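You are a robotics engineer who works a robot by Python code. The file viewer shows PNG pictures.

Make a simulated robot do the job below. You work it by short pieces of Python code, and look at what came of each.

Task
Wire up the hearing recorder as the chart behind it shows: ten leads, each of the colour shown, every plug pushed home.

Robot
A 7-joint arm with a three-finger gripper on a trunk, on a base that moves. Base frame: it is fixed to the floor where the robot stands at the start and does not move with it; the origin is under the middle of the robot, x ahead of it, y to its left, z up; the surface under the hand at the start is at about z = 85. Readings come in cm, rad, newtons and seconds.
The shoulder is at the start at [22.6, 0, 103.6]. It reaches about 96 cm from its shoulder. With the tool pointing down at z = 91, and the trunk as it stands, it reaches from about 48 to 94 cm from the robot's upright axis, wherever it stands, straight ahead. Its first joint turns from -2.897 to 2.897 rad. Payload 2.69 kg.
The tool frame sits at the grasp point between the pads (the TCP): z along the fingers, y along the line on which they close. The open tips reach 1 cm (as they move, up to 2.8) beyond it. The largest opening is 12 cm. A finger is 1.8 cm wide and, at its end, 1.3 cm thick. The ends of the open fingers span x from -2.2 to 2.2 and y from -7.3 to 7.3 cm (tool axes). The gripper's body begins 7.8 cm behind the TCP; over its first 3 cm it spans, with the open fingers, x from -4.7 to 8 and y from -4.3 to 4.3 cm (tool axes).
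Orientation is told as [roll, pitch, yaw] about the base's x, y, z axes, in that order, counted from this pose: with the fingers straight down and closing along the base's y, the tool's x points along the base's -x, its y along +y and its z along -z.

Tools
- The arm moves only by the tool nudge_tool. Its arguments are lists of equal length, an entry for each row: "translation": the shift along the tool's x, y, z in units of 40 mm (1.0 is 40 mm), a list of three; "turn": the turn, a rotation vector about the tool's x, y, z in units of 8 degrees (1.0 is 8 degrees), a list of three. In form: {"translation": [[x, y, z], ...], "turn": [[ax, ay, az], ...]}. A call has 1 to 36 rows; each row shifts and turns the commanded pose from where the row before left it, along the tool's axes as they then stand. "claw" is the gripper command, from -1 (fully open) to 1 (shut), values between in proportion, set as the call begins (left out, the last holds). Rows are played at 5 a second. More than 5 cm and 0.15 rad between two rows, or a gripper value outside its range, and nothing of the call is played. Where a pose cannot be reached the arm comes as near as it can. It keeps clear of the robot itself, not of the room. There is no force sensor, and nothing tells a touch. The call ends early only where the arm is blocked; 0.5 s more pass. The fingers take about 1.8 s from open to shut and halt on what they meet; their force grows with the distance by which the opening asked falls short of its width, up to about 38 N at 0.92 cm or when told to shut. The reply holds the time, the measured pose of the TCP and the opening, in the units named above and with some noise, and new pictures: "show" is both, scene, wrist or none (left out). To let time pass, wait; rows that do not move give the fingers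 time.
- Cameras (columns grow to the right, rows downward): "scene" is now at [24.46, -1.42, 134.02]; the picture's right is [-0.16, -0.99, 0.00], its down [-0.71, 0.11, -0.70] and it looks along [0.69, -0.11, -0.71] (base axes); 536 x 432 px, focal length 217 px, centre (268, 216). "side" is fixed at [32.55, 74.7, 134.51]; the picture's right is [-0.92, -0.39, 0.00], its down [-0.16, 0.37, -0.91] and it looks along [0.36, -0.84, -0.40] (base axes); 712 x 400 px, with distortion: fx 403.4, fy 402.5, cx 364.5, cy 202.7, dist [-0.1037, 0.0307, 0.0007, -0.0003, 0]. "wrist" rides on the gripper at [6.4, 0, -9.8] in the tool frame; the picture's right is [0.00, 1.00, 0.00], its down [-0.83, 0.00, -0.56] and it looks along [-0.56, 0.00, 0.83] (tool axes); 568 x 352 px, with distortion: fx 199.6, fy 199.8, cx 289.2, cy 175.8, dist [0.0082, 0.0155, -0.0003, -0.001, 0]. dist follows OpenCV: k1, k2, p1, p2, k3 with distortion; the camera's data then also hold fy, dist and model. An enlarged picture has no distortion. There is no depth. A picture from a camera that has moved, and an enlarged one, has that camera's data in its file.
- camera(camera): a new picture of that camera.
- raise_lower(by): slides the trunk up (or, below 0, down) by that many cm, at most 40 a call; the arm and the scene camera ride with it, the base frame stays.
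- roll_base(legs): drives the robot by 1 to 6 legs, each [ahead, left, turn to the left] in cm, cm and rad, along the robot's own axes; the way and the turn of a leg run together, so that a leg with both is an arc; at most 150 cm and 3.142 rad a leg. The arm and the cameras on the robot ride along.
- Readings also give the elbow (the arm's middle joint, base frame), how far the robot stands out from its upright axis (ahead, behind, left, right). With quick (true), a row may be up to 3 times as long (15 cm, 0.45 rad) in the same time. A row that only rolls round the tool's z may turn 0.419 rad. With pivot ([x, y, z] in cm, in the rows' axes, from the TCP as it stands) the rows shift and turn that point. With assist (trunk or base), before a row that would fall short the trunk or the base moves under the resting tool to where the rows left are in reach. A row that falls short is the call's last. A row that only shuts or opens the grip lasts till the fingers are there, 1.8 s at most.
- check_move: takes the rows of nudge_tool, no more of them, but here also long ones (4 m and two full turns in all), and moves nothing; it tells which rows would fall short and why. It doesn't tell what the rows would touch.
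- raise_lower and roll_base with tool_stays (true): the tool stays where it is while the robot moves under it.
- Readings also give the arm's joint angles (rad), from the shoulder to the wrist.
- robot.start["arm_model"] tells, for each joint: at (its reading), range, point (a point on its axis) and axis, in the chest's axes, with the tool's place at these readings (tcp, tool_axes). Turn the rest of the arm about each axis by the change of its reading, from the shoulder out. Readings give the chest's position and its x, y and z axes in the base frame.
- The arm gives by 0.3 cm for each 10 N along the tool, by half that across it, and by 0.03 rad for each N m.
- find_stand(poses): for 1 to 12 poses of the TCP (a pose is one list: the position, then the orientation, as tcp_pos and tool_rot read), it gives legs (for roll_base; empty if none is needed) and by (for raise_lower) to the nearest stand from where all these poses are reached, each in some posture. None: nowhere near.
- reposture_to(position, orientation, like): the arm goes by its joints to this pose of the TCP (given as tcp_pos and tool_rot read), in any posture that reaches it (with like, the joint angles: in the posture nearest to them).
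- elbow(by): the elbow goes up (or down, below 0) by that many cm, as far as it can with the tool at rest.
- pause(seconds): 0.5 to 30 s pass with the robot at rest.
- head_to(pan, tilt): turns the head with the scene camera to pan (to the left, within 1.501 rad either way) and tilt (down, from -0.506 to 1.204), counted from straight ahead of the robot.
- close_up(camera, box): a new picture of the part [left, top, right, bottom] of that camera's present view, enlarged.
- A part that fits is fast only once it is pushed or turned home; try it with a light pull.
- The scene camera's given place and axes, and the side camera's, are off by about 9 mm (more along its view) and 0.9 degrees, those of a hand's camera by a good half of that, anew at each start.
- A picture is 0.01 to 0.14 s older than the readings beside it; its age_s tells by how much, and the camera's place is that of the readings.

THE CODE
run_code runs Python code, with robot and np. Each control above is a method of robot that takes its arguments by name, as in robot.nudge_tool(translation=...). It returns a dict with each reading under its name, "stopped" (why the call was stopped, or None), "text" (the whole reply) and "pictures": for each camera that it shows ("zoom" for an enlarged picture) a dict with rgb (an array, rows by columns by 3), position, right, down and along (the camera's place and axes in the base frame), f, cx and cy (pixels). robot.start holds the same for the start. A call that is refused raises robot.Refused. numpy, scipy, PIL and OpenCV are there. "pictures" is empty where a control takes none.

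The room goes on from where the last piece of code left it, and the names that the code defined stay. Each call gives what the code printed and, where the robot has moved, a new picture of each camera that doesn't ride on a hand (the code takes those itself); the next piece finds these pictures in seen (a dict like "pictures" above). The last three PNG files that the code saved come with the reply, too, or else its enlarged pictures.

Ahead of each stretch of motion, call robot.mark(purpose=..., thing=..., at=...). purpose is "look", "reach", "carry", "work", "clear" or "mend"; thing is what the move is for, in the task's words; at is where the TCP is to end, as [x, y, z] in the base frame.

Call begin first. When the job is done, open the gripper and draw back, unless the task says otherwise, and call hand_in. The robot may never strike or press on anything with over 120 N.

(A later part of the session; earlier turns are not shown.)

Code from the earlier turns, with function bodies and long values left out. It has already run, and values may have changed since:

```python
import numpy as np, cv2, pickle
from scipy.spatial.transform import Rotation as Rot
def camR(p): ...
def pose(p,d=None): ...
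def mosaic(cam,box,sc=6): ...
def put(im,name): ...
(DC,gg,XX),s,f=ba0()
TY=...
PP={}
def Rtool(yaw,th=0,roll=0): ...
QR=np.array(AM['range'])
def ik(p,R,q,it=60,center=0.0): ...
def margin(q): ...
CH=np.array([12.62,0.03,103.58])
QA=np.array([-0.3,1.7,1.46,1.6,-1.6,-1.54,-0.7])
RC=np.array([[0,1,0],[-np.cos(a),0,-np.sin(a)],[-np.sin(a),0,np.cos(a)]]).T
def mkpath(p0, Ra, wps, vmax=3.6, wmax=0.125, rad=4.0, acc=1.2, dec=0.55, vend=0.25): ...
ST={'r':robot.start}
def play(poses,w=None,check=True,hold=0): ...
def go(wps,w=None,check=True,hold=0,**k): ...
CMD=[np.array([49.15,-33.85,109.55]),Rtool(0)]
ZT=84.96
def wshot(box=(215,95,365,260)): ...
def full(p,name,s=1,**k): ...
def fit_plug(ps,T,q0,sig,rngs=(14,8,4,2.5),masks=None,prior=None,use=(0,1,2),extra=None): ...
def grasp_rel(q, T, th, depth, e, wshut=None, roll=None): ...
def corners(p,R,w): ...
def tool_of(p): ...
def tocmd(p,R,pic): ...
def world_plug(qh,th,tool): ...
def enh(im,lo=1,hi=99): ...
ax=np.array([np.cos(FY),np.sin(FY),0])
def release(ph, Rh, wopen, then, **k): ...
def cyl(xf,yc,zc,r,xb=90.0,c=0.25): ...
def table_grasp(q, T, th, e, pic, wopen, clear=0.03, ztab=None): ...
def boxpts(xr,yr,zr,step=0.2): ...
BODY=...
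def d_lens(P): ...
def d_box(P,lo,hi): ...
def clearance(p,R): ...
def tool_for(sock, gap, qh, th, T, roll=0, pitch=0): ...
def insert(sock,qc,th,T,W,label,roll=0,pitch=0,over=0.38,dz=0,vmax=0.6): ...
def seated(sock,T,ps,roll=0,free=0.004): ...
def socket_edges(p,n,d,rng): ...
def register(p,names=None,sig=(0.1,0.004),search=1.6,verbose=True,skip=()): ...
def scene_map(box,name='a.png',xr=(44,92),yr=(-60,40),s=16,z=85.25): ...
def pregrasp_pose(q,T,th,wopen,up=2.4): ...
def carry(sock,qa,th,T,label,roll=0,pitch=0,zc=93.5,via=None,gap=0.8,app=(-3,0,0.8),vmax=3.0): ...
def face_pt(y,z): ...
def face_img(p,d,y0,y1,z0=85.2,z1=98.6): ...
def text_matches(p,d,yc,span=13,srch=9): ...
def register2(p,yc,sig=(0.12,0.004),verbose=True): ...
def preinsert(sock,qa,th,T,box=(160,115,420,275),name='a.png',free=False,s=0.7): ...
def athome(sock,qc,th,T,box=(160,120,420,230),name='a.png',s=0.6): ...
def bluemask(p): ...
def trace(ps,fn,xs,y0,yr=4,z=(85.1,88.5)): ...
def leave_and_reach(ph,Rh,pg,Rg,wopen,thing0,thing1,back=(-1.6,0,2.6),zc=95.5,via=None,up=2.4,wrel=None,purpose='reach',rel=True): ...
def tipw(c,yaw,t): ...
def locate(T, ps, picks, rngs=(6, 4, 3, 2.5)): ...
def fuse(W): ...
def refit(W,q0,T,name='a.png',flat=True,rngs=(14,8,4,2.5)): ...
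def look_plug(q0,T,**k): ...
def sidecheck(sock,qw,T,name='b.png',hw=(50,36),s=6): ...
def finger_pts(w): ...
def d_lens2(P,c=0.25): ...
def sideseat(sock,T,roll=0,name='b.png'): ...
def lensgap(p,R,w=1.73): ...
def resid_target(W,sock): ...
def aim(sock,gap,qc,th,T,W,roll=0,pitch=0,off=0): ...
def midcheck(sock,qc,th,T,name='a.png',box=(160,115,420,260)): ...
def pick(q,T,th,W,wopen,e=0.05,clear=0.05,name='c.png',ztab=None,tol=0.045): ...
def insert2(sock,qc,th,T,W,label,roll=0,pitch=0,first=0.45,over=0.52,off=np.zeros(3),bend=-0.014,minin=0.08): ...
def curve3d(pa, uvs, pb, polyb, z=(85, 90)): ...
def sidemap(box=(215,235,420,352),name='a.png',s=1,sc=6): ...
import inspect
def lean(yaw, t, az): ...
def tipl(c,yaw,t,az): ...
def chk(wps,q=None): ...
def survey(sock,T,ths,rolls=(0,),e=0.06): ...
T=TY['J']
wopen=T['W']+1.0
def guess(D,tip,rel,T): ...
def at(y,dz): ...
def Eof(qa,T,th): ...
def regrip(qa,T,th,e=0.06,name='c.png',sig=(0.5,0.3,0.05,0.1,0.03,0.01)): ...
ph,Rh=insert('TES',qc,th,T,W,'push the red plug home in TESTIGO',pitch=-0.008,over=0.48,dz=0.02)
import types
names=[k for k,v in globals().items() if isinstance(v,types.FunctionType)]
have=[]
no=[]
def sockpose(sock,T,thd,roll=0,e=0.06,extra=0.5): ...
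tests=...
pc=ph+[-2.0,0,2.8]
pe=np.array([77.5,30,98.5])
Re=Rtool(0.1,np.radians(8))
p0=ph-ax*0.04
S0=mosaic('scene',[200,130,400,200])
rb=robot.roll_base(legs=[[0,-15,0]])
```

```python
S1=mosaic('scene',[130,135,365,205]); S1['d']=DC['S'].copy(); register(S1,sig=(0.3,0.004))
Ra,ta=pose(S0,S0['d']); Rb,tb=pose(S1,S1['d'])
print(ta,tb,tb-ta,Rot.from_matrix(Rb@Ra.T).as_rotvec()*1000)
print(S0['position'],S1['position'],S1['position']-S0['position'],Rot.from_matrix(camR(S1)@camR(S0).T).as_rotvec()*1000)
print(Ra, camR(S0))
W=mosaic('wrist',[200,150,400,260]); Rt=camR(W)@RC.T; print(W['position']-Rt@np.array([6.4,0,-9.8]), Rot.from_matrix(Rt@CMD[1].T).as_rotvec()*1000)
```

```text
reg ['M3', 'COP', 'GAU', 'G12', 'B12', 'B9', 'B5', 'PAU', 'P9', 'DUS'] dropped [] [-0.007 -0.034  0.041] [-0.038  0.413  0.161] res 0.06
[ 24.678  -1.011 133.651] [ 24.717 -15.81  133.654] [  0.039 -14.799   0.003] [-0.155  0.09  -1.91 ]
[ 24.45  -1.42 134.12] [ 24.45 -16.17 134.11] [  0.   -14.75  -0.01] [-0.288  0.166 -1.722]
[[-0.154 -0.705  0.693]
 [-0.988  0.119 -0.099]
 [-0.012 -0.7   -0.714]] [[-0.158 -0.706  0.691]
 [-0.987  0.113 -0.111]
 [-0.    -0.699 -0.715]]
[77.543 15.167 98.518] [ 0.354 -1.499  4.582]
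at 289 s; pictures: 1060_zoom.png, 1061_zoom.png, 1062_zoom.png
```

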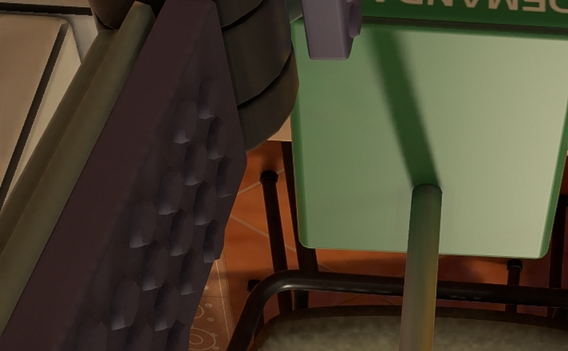

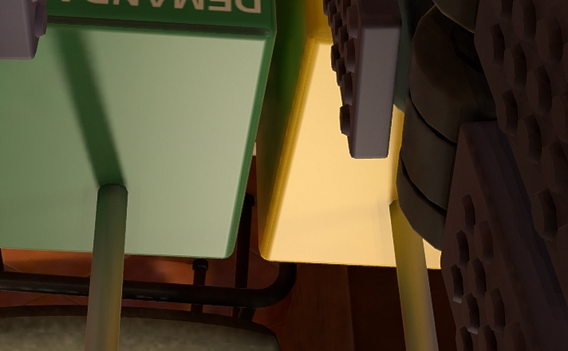

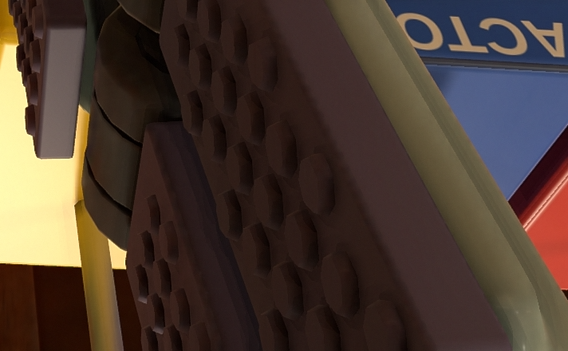

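```python
Rz=Rot.from_rotvec([0,0,-0.0018]).as_matrix()
CMD[0]=np.array([77.56,15.14,98.5]); CMD[1]=Rz@CMD[1]; CH=np.array([12.64,-14.73,103.58])
T=TY['K']; print(T, {k:np.round(PP[k],2) for k in ('K1','K2','K3','K4')})
for s,ths in (('G12',(5,7)),('B12',(6,8)),('B9',(6,8)),('B5',(6,8)),('D5',(4,6)),('P9',(10,12,13,15))): survey(s,T,ths,e=0.02)
for k in ('K1','K2'):
    print(k,clearance(*pregrasp_pose(PP[k],T,np.radians(8),2.2)))
print({k:(v.min(0).round(1),v.max(0).round(1)) for k,v in BODY.items()})
put(np.zeros((10,10,3),np.uint8),'a.png')
```

```text
{'L': np.float64(2.701919203186027), 'W': np.float64(1.2122380779338935), 'H': np.float64(1.2032767473465995), 'r': np.float64(0.221903960716193), 'pl': np.float64(0.9135204324125856), 'pd': 0.55, 'pc': 0.7, 'rl': 0.85, 'r0': 0.4, 'r1': 0.28} {'K1': array([ 83.18, -37.08,  85.57,  -0.45,   0.  ,  -0.  ]), 'K2': array([ 81.13, -41.09,  85.58,  -0.46,   0.  ,  -0.  ]), 'K3': array([ 77.33, -25.54,  85.58,   0.21,   0.  ,   0.  ]), 'K4': array([ 78.37, -30.08,  85.58,   0.19,   0.01,   0.  ])}
G12 5 0 [ 2.45  0.   -2.37] [ 85.7 -21.7  90.5] {'body': {'disk': 1.98}}
G12 7 0 [ 2.53  0.   -2.44] [ 85.6 -21.7  90.6] {}
B12 6 0 [ 2.49  0.   -2.41] [ 85.7 -30.   90.5] {'body': {'disk': 0.64}, 'box': {'disk': 1.18}}
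B12 8 0 [ 2.57  0.   -2.47] [ 85.6 -30.   90.6] {'body': {'disk': 1.02}, 'box': {'disk': 1.37}}
B9 6 0 [ 2.49  0.   -2.41] [ 85.7 -34.2  90.5] {'body': {'disk': 0.62}, 'box': {'disk': 1.17}}
B9 8 0 [ 2.57  0.   -2.47] [ 85.6 -34.2  90.6] {'body': {'disk': 1.01}, 'box': {'disk': 1.37}}
B5 6 0 [ 2.49  0.   -2.41] [ 85.7 -38.4  90.5] {'body': {'spk': 0.7, 'disk': 0.62}, 'box': {'disk': 1.17}}
B5 8 0 [ 2.57  0.   -2.47] [ 85.6 -38.4  90.6] {'body': {'spk': 1.05, 'disk': 1.01}, 'box': {'disk': 1.37}}
D5 4 0 [ 2.4   0.   -2.34] [ 85.8 -36.4  96.7] {}
D5 6 0 [ 2.49  0.   -2.41] [ 85.7 -36.4  96.7] {}
P9 10 0 [ 2.65  0.   -2.53] [ 85.6 -52.4  90.6] {'body': {'spk': 1.36}, 'box': {'spk': -0.44}, 'ring': {'spk': 1.81}}
P9 12 0 [ 2.73  0.   -2.59] [ 85.5 -52.4  90.7] {'body': {'spk': 1.73}, 'box': {'spk': -0.03}}
P9 13 0 [ 2.77  0.   -2.62] [ 85.5 -52.4  90.7] {'body': {'spk': 1.91}, 'box': {'spk': 0.18}}
P9 15 0 [ 2.84  0.   -2.67] [ 85.4 -52.4  90.8] {'box': {'spk': 0.59}}
K1 {'body': {}, 'box': {}, 'ring': {}}
K2 {'body': {}, 'box': {}, 'ring': {}}
{'body': (array([ -2.7,  -4.3, -13.8]), array([ 2.7,  4.3, -7.9])), 'box': (array([ -4.7,  -1.6, -12.7]), array([-2.7,  1.6, -8.8])), 'ring': (array([ -3.5,  -3.5, -18. ]), array([  3.5,   3.5, -13. ]))}
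at 289 s; pictures: a.png
```

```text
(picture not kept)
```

```python
T=TY['K']; th=np.radians(6); wopen=T['W']+1.0
q0=PP['K3'].copy(); pg,Rg=pregrasp_pose(q0,T,th,wopen)
robot.mark(purpose='reach',thing='black plug for GRABADOR 12 V',at=pg.tolist())
r=go([(np.array([74.5,0,98.0]),Rtool(0.13,np.radians(7))),(pg+[0,3,6.5],Rg),(pg+[0,0,2.4],Rg)],w=wopen,vmax=3.4,rad=4,acc=0.7,dec=0.5)
W,q=look_plug(q0,T)
```

```text
t 293.9 tcp [ 74.93 -26.    90.32] err [ 0.066  0.061 -0.042] rot err [ 0.002 -0.     0.002] w 2.2 q [-0.65  1.86  1.56  1.72 -1.76 -1.51 -1.28] 
tool by camera - cmd [0.02  0.037 0.009] [ 0.347 -1.921  8.105]
plug [ 77.264 -25.507  85.562   0.21    0.     -0.002] moved [-0.065  0.035  0.     0.003  0.    -0.002] (256, 0.32) low 84.961
at 294 s; pictures: scene, side, a.png
```

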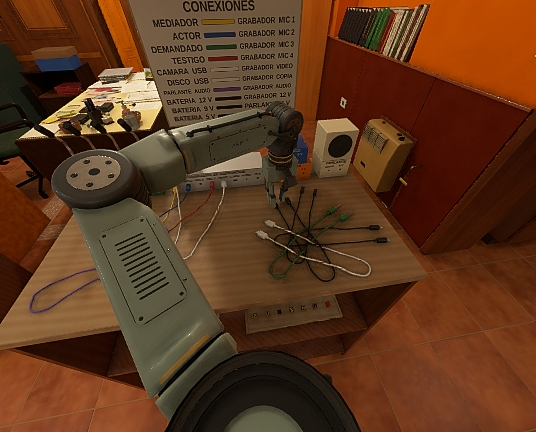

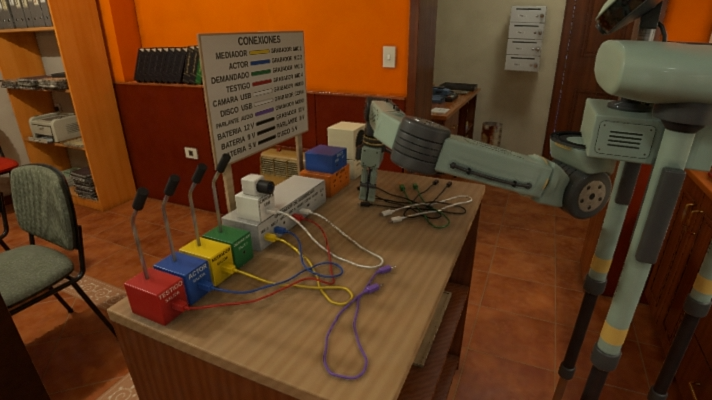

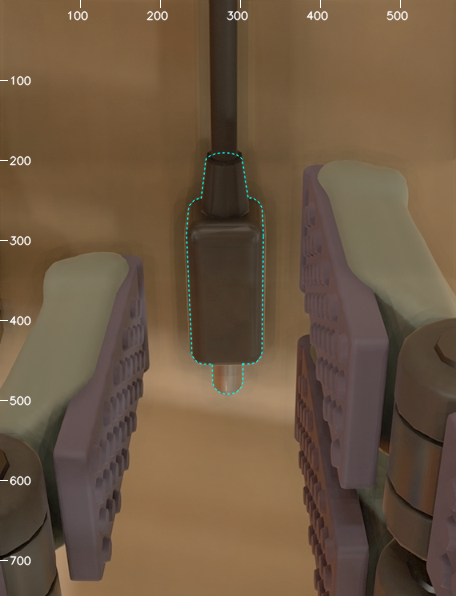

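```python
qa=pick(q,T,th,W,wopen,e=0.02,tol=0.04)
W2=wshot((235,110,345,215)); full(W2,'a.png',s=1.3,g=0.5,grid=0)
```

```text
depth 0.24
t 295.0 tcp [ 74.81 -26.26  88.17] err [ 0.005 -0.205  0.171] rot err [0.002 0.002 0.001] w 2.2 q [-0.65  1.83  1.59  1.74 -1.72 -1.49 -1.3 ] 
tool by camera - cmd [ 0.126 -0.017  0.073] [1.998 1.969 6.98 ]
open: vs plan [ 0.003  0.     0.005 -0.003  0.    -0.003] (244, 0.36) e 0.023
t 296.0 tcp [ 74.82 -26.25  88.17] err [ 0.015 -0.195  0.171] rot err [0.002 0.002 0.001] w 1.33 q [-0.65  1.83  1.59  1.74 -1.72 -1.49 -1.3 ] 
tool by camera - cmd [ 0.126 -0.008  0.062] [1.847 1.998 7.08 ]
in hand [ 2.509 -0.028 -2.424 -0.008  0.001 -0.007] vs plan [ 0.02  -0.028  0.003 -0.008  0.001 -0.007] (243, 0.44) e 0.04
tool by camera - cmd [ 0.126 -0.008  0.062] [1.847 1.998 7.08 ]
at 296 s; pictures: scene, side, c.png, a.png
```

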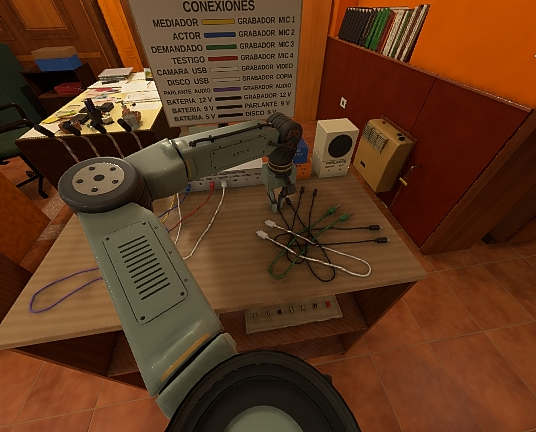

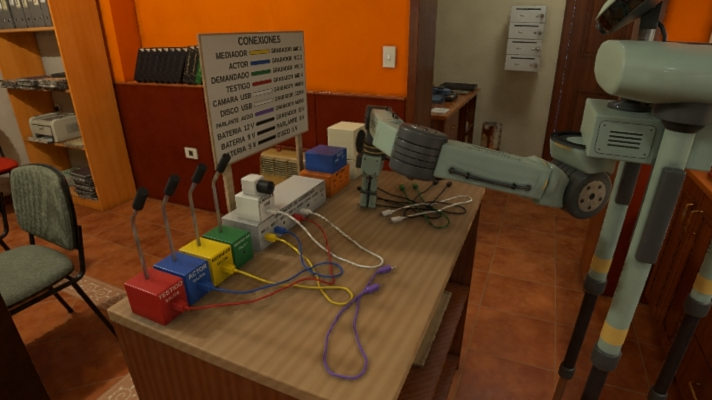

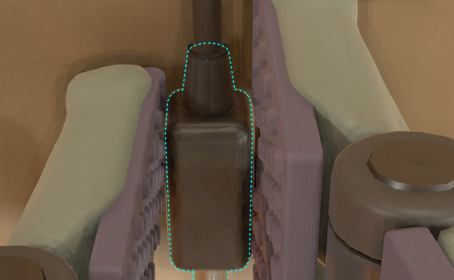

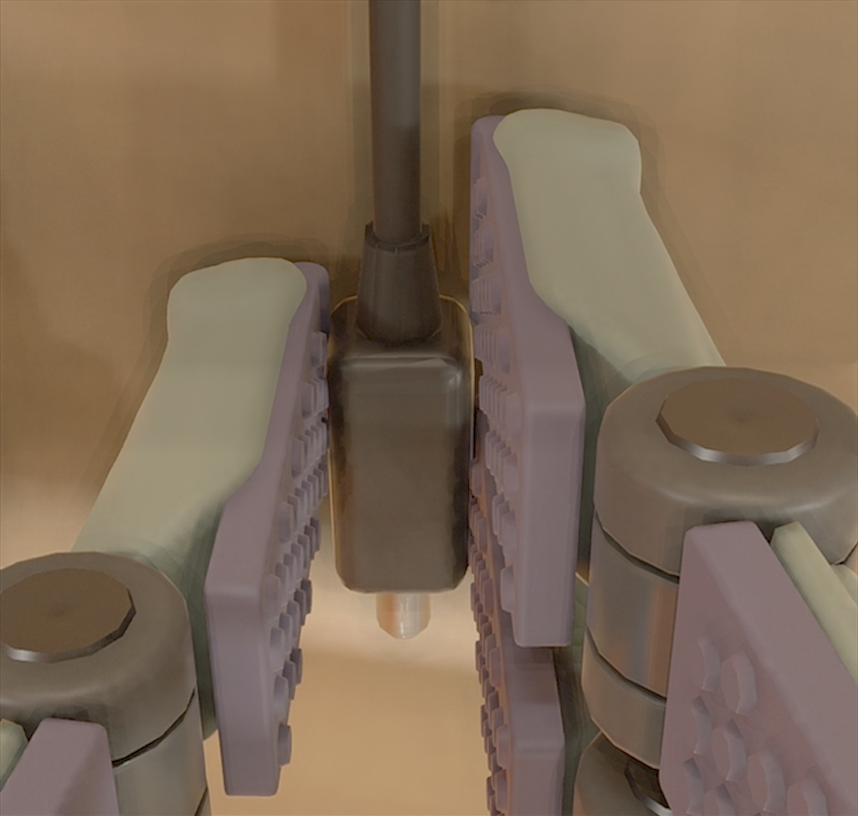

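```python
r=carry('G12',qa,th,T,'black plug to GRABADOR 12 V',vmax=2.0,app=(-2.5,0,0.5))
W,qc,qw=preinsert('G12',qa,th,T)
_=sidecheck('G12',qw,T)
```

```text
t 298.4 tcp [ 83.98 -21.64  90.45] err [ 0.046  0.056 -0.086] rot err [ 0.001 -0.004  0.002] w 1.33 q [-0.58  1.8   1.58  1.37 -1.72 -1.54 -0.81] 
tool by camera - cmd [ 0.186 -0.033  0.067] [-1.717 -7.041  8.749]
reg ['COP', 'G12', 'B12'] [0.49 0.27 0.25] labels 53 med 0.73 y -30.7 -12.3 [ 0.061 -0.181 -0.026] [-3.898  1.681  2.104]
in hand [ 2.504 -0.024 -2.429 -0.007  0.002 -0.003] shift [-0.005  0.004 -0.005  0.001  0.001  0.003] (257, 0.49) e 0.035
tool-cmd [ 0.064  0.045 -0.   ] [  0.97  -10.903   8.198]
tip-socket [-0.715  0.078  0.031] ypr [ 0.012 -0.01   0.004]
at 299 s; pictures: scene, side, a.png, b.png
```

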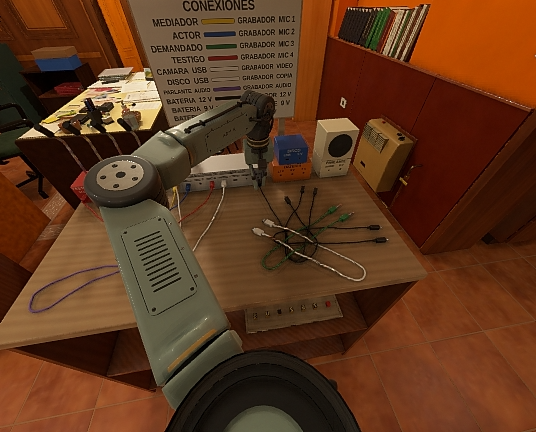

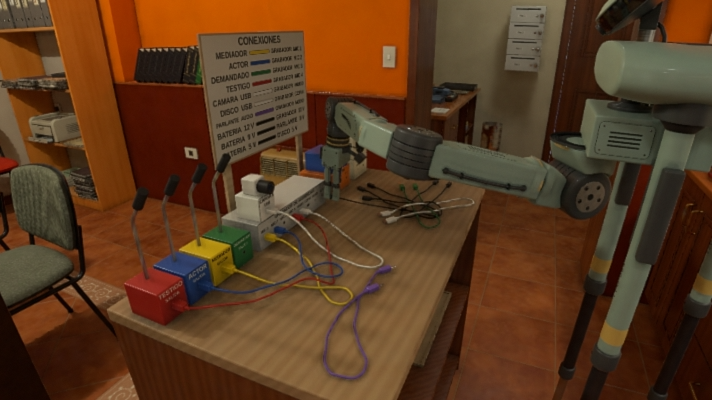

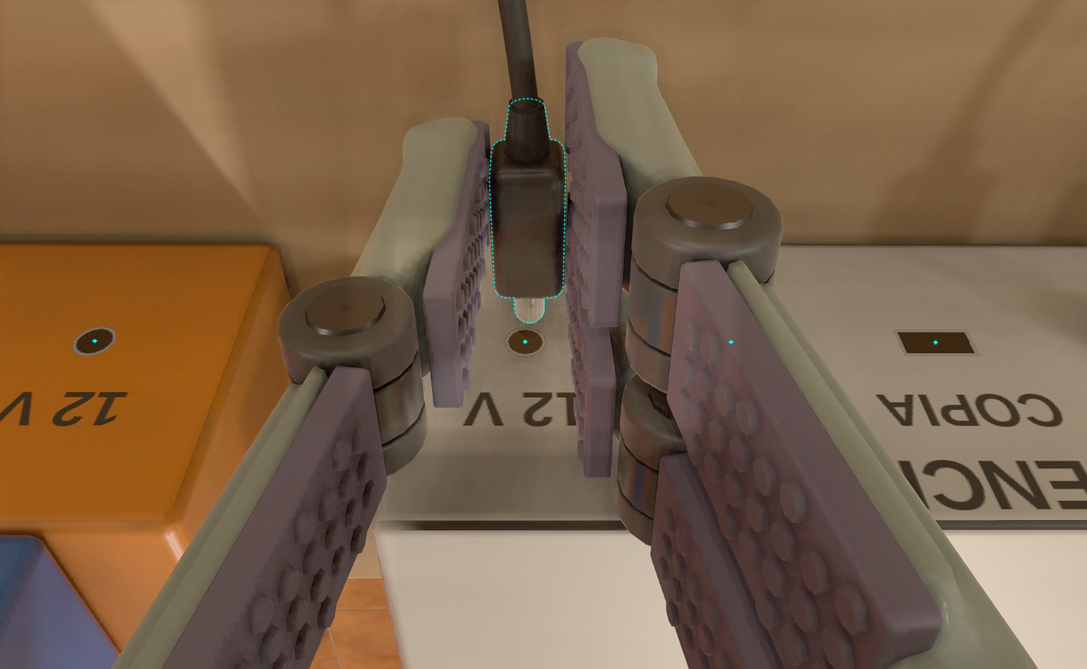

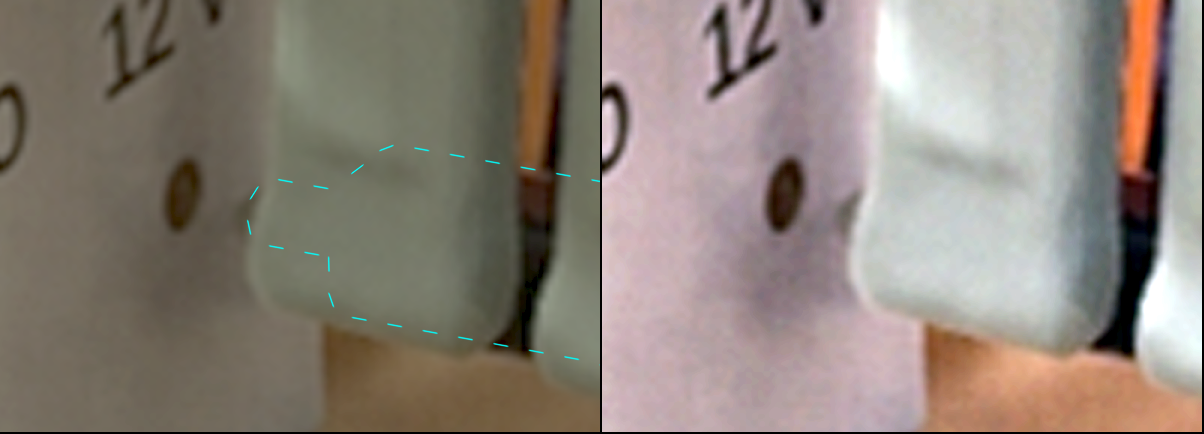

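```python
ph,Rh,A=insert2('G12',qc,th,T,W,'push the black plug home in GRABADOR 12 V',off=np.array([0,0,0.02]),over=0.48,bend=-0.01)
if ph is not None: W,qd,qw=athome('G12',qc,th,T)
S=scene_map((200,165,420,300),name='c.png',xr=(44,92),yr=(-60,-8),s=22)
```

```text
t 299.9 tcp [ 84.93 -21.72  90.7 ] err [-0.181  0.011  0.158] rot err [0.004 0.004 0.003] w 1.33 q [-0.55  1.8   1.58  1.31 -1.72 -1.56 -0.77] 
tool by camera - cmd [-0.075  0.007  0.152] [4.888 4.24  7.852]
reg ['COP', 'B12'] [0.53 0.26] labels 50 med 0.64 y -30.7 -12.9 [ 0.043 -0.229 -0.031] [-7.889 -0.495  0.805]
shift in hand [ 0.01  -0.001  0.003  0.     0.     0.001] (232, 0.49)
tool-cmd [-0.202  0.043  0.091] [ 5.035 -3.645  6.883]
tip-socket [0.177 0.003 0.09 ] [0.002 0.002 0.005]
t 301.0 tcp [ 85.57 -21.89  90.62] err [-0.472 -0.162  0.095] rot err [ 0.004  0.012 -0.005] w 1.33 q [-0.53  1.79  1.58  1.27 -1.71 -1.56 -0.74] 
tool by camera - cmd [-0.3    0.072  0.244] [4.155 8.537 0.376]
reg ['COP', 'B12'] [0.33 0.26] labels 46 med 0.79 y -30.1 -12.9 [ 0.089 -0.266  0.002] [-4.931 -5.416  1.398]
shift in hand [ 0.011 -0.033 -0.    -0.02  -0.    -0.   ] (214, 0.45)
tool-cmd [-0.461  0.098  0.112] [ 0.864  3.628 -4.172]
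face-socket [-0.07  -0.011  0.086] [-0.029  0.005 -0.   ] {}
G12 gap 0.014 [-0.014  0.022  0.003 -0.005  0.    -0.004] (235, 0.84)
at 301 s; pictures: scene, side, b.png, a.png, c.png
```

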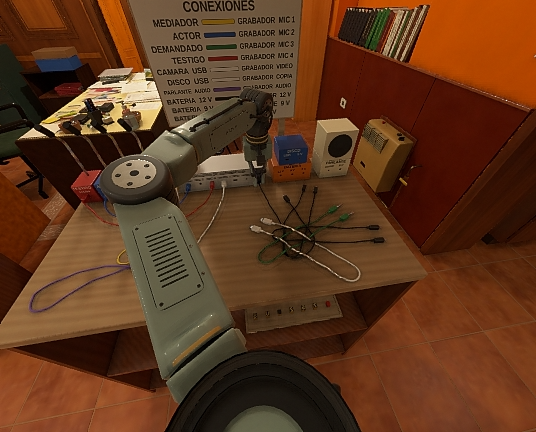

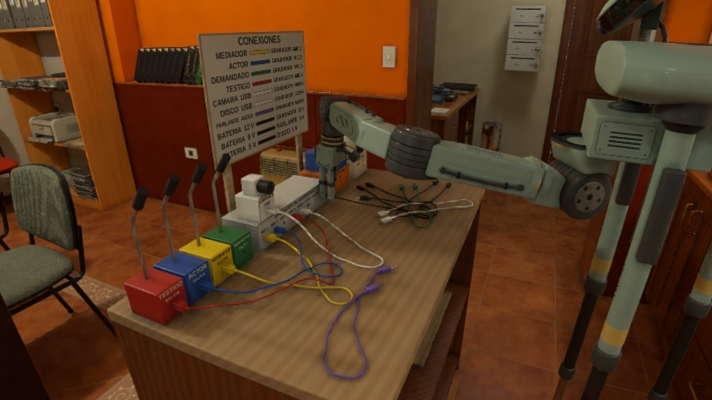

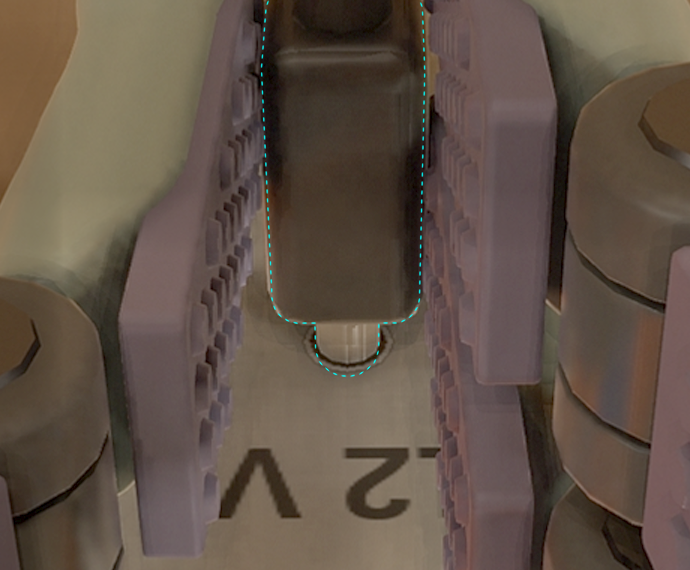

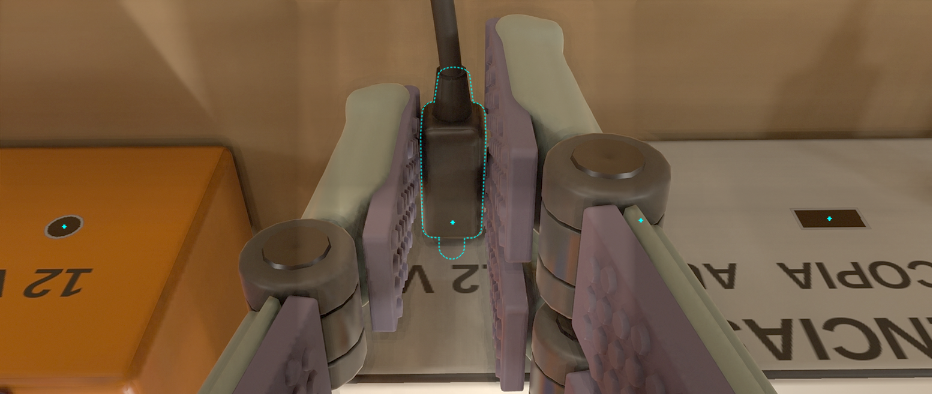

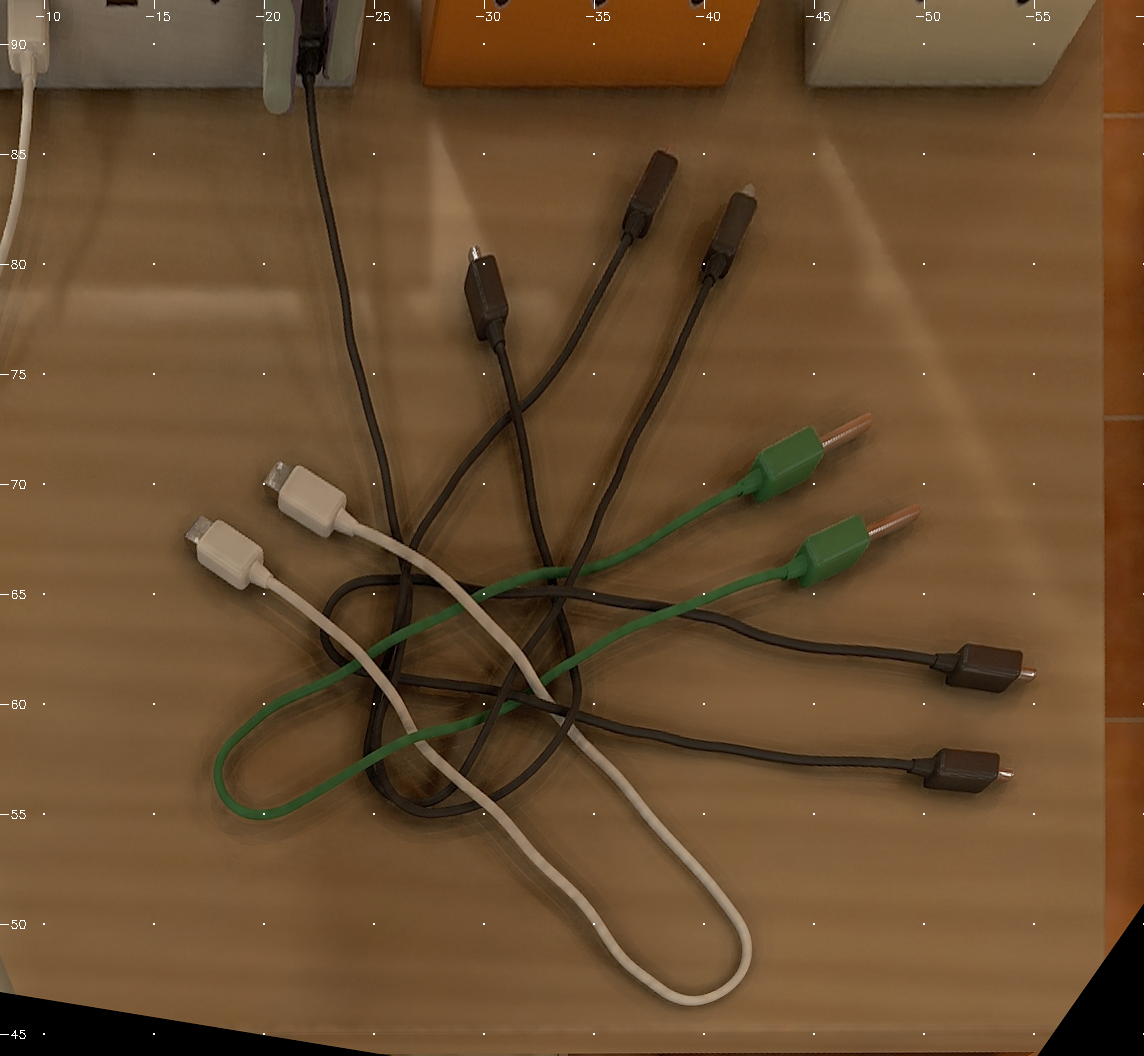

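```python
play([(CMD[0]+ax*0.08,CMD[1]),(CMD[0]+ax*0.16,CMD[1])])
W,qd,qw=athome('G12',qd,th,T,s=0.9)
```

```text
t 301.5 tcp [ 85.57 -21.89  90.63] err [-0.632 -0.162  0.105] rot err [ 0.004  0.014 -0.003] w 1.33 q [-0.53  1.79  1.58  1.27 -1.71 -1.56 -0.74] 
tool by camera - cmd [-0.456  0.065  0.251] [ 5.108 10.317  0.992]
reg ['COP', 'B12'] [0.34 0.25] labels 46 med 0.79 y -30.1 -12.9 [ 0.089 -0.27   0.005] [-5.208 -5.285  1.253]
shift in hand [ 0.     0.011 -0.     0.008  0.     0.001] (222, 0.43)
tool-cmd [-0.617  0.093  0.117] [ 1.824  5.132 -3.362]
face-socket [-0.069 -0.001  0.087] [-0.021  0.006  0.002] {}
G12 gap 0.012 [-0.012  0.02   0.003 -0.005  0.    -0.003] (234, 0.71)
at 302 s; pictures: scene, side, a.png
```

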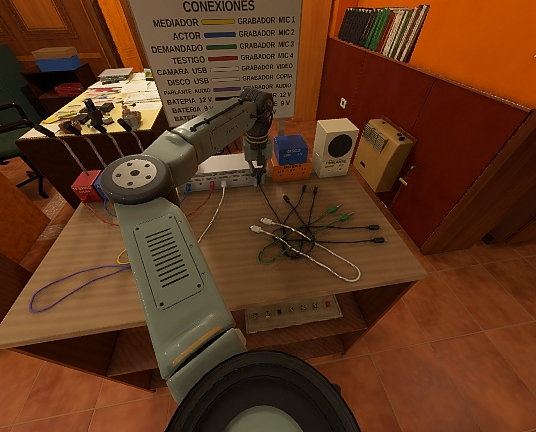

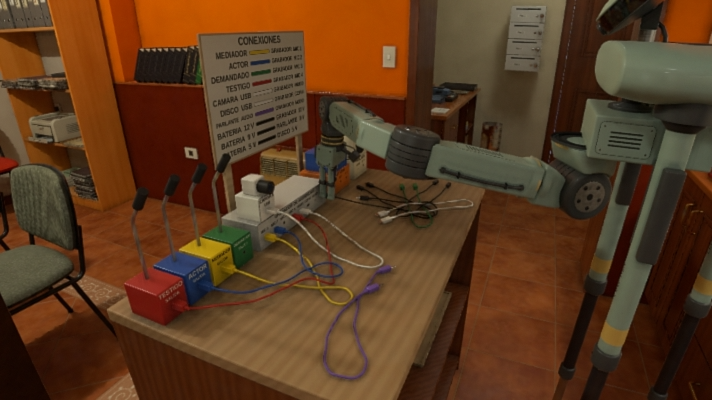

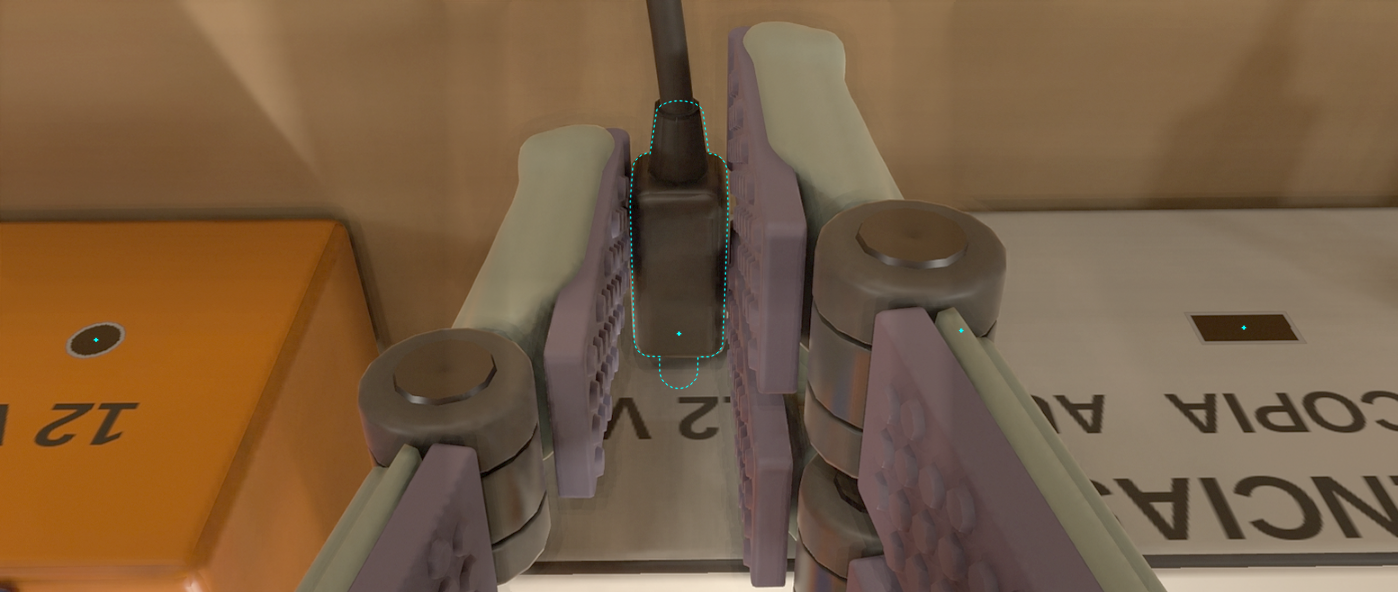

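```python
def from_map(tip,rel,T,S,z0=85.25):
    c=pose(S,S['d'])[1]; z=ZT+T['H']/2; f=(c[2]-z)/(c[2]-z0)
    a=c+(np.array([*tip,z0])-c)*f; b=c+(np.array([*rel,z0])-c)*f; u=(a-b)/np.linalg.norm(a-b); Lm=T['pl']+T['L']+T['rl']
    print('len',round(np.linalg.norm(a-b),2),'model',round(Lm,2))
    return np.array([*((a+b)/2+u*(Lm/2-T['pl'])),np.arctan2(u[1],u[0]),0,0])
q0=from_map((80.8,-29.55),(76.1,-30.65),T,S)
q0,inf=fit_plug([S],T,q0,(1,1,0.02,0.3,0.01,0.01),rngs=(6,4,2.5)); print(q0,inf)
th=np.radians(7)
pg,Rg=pregrasp_pose(q0,T,th,wopen)
r=leave_and_reach(ph,Rh,pg,Rg,wopen,'black plug in GRABADOR 12 V','black plug for BATERIA 12 V',back=(-1.6,0,2.6),zc=94,up=2.4)
W,q=look_plug(q0,T)
sideseat('G12',T)
```

```text
len 4.8 model 4.47
[ 79.386 -29.661  85.562   0.254  -0.      0.   ] (49, 0.16)
t 303.2 tcp [ 83.03 -22.47  93.45] err [0.048 0.076 0.11 ] rot err [ 0.005 -0.     0.001] w 2.19 q [-0.58  1.83  1.54  1.38 -1.75 -1.58 -0.82] 
t 304.8 tcp [ 76.73 -30.44  90.3 ] err [-0.168 -0.134 -0.101] rot err [-0.002 -0.001  0.001] w 2.19 q [-0.52  1.85  1.58  1.62 -1.73 -1.52 -1.35] 
tool by camera - cmd [ 0.043 -0.026 -0.031] [-1.797 -1.507  4.064]
plug [ 79.267 -29.733  85.559   0.251   0.001   0.002] moved [-0.12  -0.072 -0.002 -0.003  0.001  0.002] (240, 0.36) low 84.959
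G12 gap 0.014 [-0.014 -0.002  0.004  0.     0.    -0.018] (55, 0.15)
at 305 s; pictures: scene, side, a.png, b.png
```

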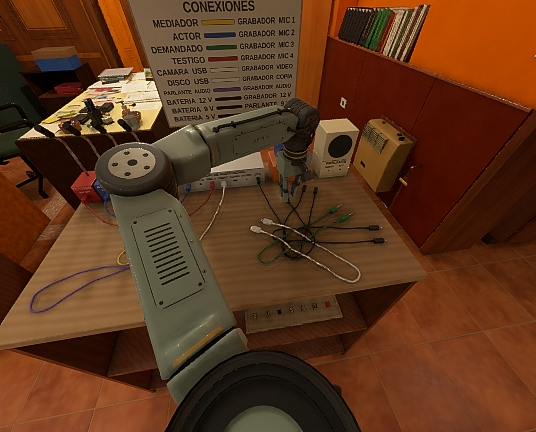

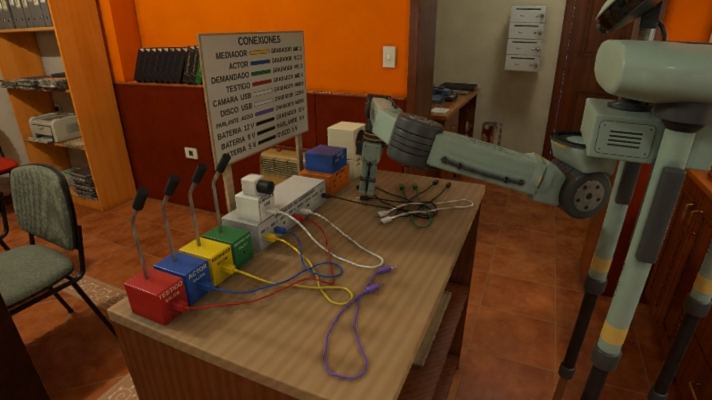

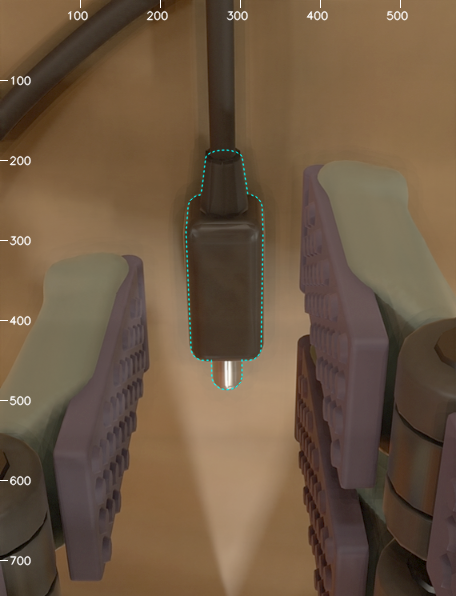

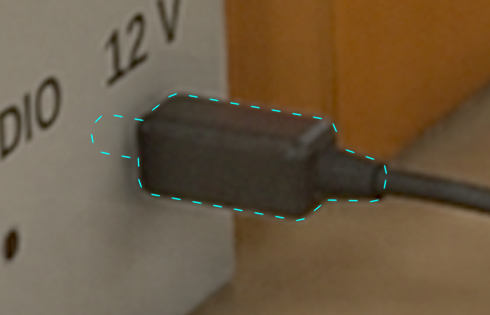

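```python
qa=pick(q,T,th,W,wopen,e=0.03,tol=0.035)
ok=-0.03<Eof(qa,T,th)<0.1 and abs(qa[3])<0.025 and abs(qa[1])<0.07
print(ok)
if ok:
    r=carry('B12',qa,th,T,'black plug to BATERIA 12 V',vmax=2.0,app=(-2.2,0,0.4))
    W,qc,qw=preinsert('B12',qa,th,T)
    _=sidecheck('B12',qw,T)
```

```text
depth 0.21
t 306.0 tcp [ 76.92 -30.28  88.11] err [0.074 0.035 0.052] rot err [-0.003 -0.003  0.004] w 2.19 q [-0.52  1.83  1.62  1.63 -1.71 -1.48 -1.36] 
tool by camera - cmd [0.058 0.027 0.1  ] [-2.176 -3.124  7.971]
open: vs plan [-0.019  0.011  0.004  0.036  0.     0.   ] (223, 0.43) e 0.011
t 307.0 tcp [ 76.92 -30.27  88.11] err [0.074 0.045 0.052] rot err [-0.003 -0.003  0.004] w 1.33 q [-0.52  1.83  1.62  1.63 -1.71 -1.48 -1.36] 
tool by camera - cmd [0.047 0.035 0.099] [-2.353 -3.042  7.975]
in hand [ 2.542  0.006 -2.444  0.014  0.001  0.003] vs plan [0.001 0.006 0.012 0.014 0.001 0.003] (236, 0.56) e 0.031
True
t 309.1 tcp [ 83.97 -29.94  90.67] err [0.045 0.004 0.111] rot err [ 0.003 -0.002  0.004] w 1.33 q [-0.42  1.8   1.59  1.32 -1.7  -1.53 -0.9 ] 
tool by camera - cmd [ 0.045 -0.056  0.064] [ 2.898 -1.875  8.861]
reg ['B5'] [0.04] labels 38 med 0.3 y -39.1 -20.7 [ 0.164 -0.018 -0.099] [-1.616  0.725  0.73 ]
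in hand [ 2.528  0.002 -2.443  0.007  0.002  0.002] shift [-0.014 -0.004  0.001 -0.006  0.002 -0.001] (270, 0.4) e 0.018
tool-cmd [-0.02   0.117  0.139] [ 3.908 -3.501  8.786]
tip-socket [-0.825  0.144  0.151] ypr [ 0.005 -0.002  0.003]
at 309 s; pictures: scene, side, c.png, a.png, b.png
```

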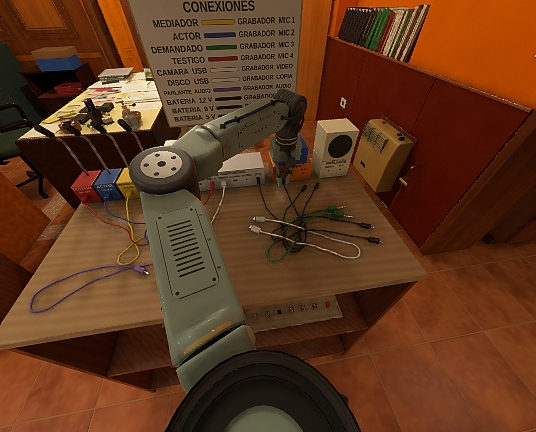

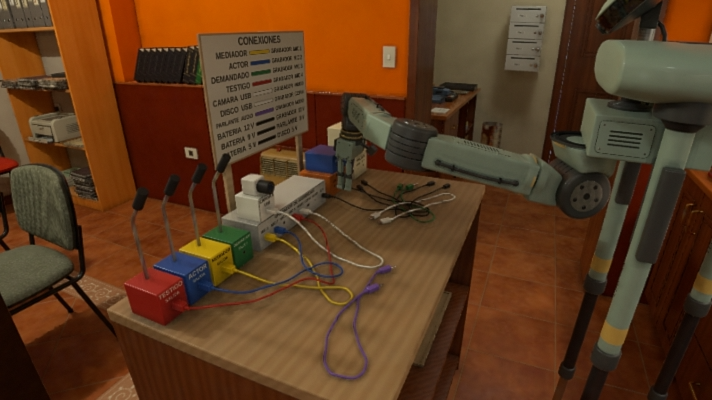

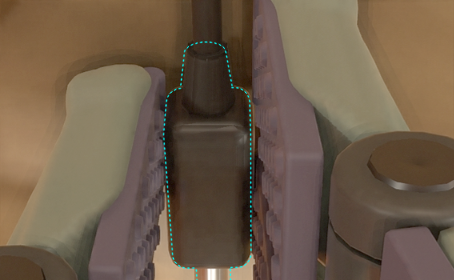

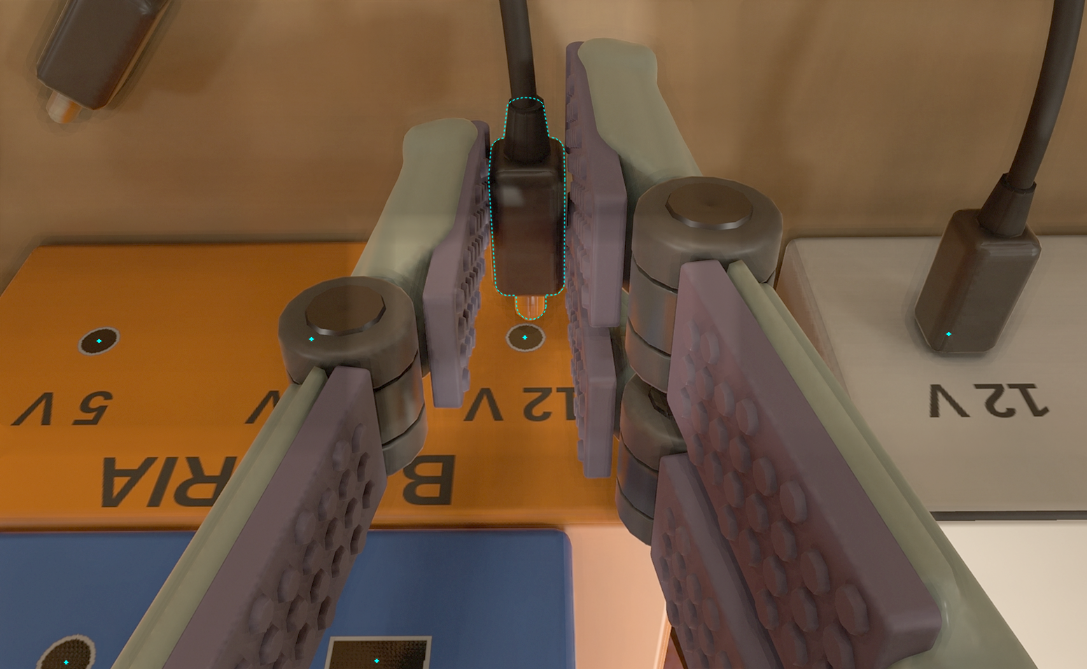

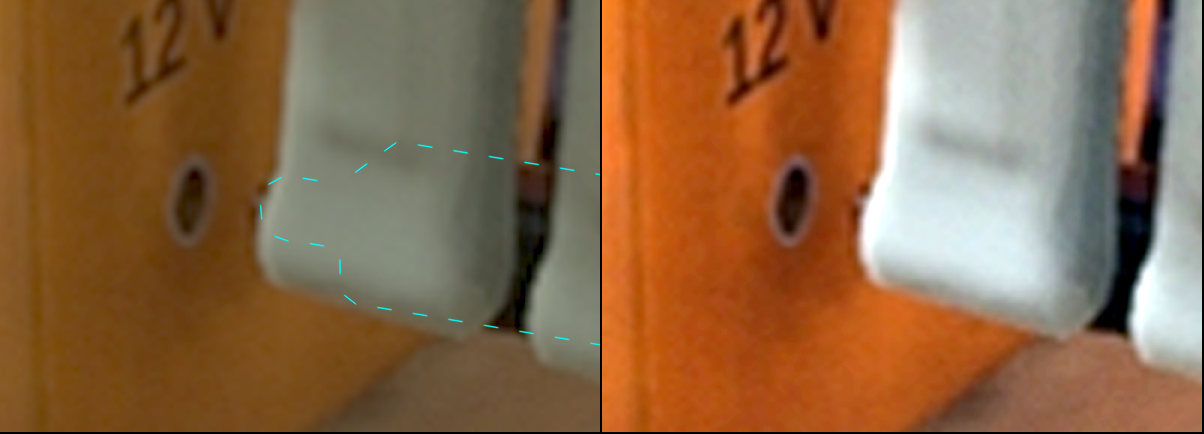

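```python
ph,Rh,A=insert2('B12',qc,th,T,W,'push the black plug home in BATERIA 12 V',off=np.array([0,0,0.0]),over=0.52,bend=-0.01)
if ph is not None: W,qd,qw=athome('B12',qc,th,T)
S=scene_map((200,165,420,300),name='c.png',xr=(44,92),yr=(-60,-8),s=22)
```

```text
t 310.4 tcp [ 85.03 -29.94  90.62] err [-0.162  0.133  0.223] rot err [0.003 0.008 0.004] w 1.33 q [-0.39  1.8   1.61  1.25 -1.71 -1.53 -0.86] 
tool by camera - cmd [-0.111  0.134  0.263] [3.173 5.662 8.893]
reg ['B5'] [0.1] labels 33 med 0.35 y -38.5 -21.9 [ 0.037 -0.096  0.012] [-1.901 -0.298  1.466]
shift in hand [ 0.004  0.018 -0.002  0.008  0.    -0.002] (224, 0.59)
tool-cmd [-0.16   0.167  0.206] [3.882 3.747 7.598]
tip-socket [0.296 0.073 0.04 ] [ 0.01   0.003 -0.002]
t 311.6 tcp [ 85.7  -30.02  90.72] err [-0.463  0.05   0.341] rot err [0.006 0.013 0.006] w 1.33 q [-0.37  1.79  1.61  1.22 -1.71 -1.54 -0.84] 
tool by camera - cmd [-0.485  0.108  0.231] [ 6.401 13.208 11.279]
reg ['B5'] [0.08] labels 32 med 0.38 y -38.5 -21.9 [ 0.055 -0.149 -0.053] [-5.87  -1.261  1.563]
shift in hand [0.007 0.029 0.004 0.015 0.    0.003] (229, 0.75)
tool-cmd [-0.582  0.147  0.22 ] [6.405 7.332 9.289]
face-socket [-0.061  0.068  0.048] [0.018 0.001 0.005] {'body': {'disk': 0.93}, 'box': {'disk': 1.33}}
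B12 gap 0.033 [-0.033  0.024  0.002 -0.002 -0.     0.129] (231, 0.56)
at 312 s; pictures: scene, side, b.png, a.png, c.png
```

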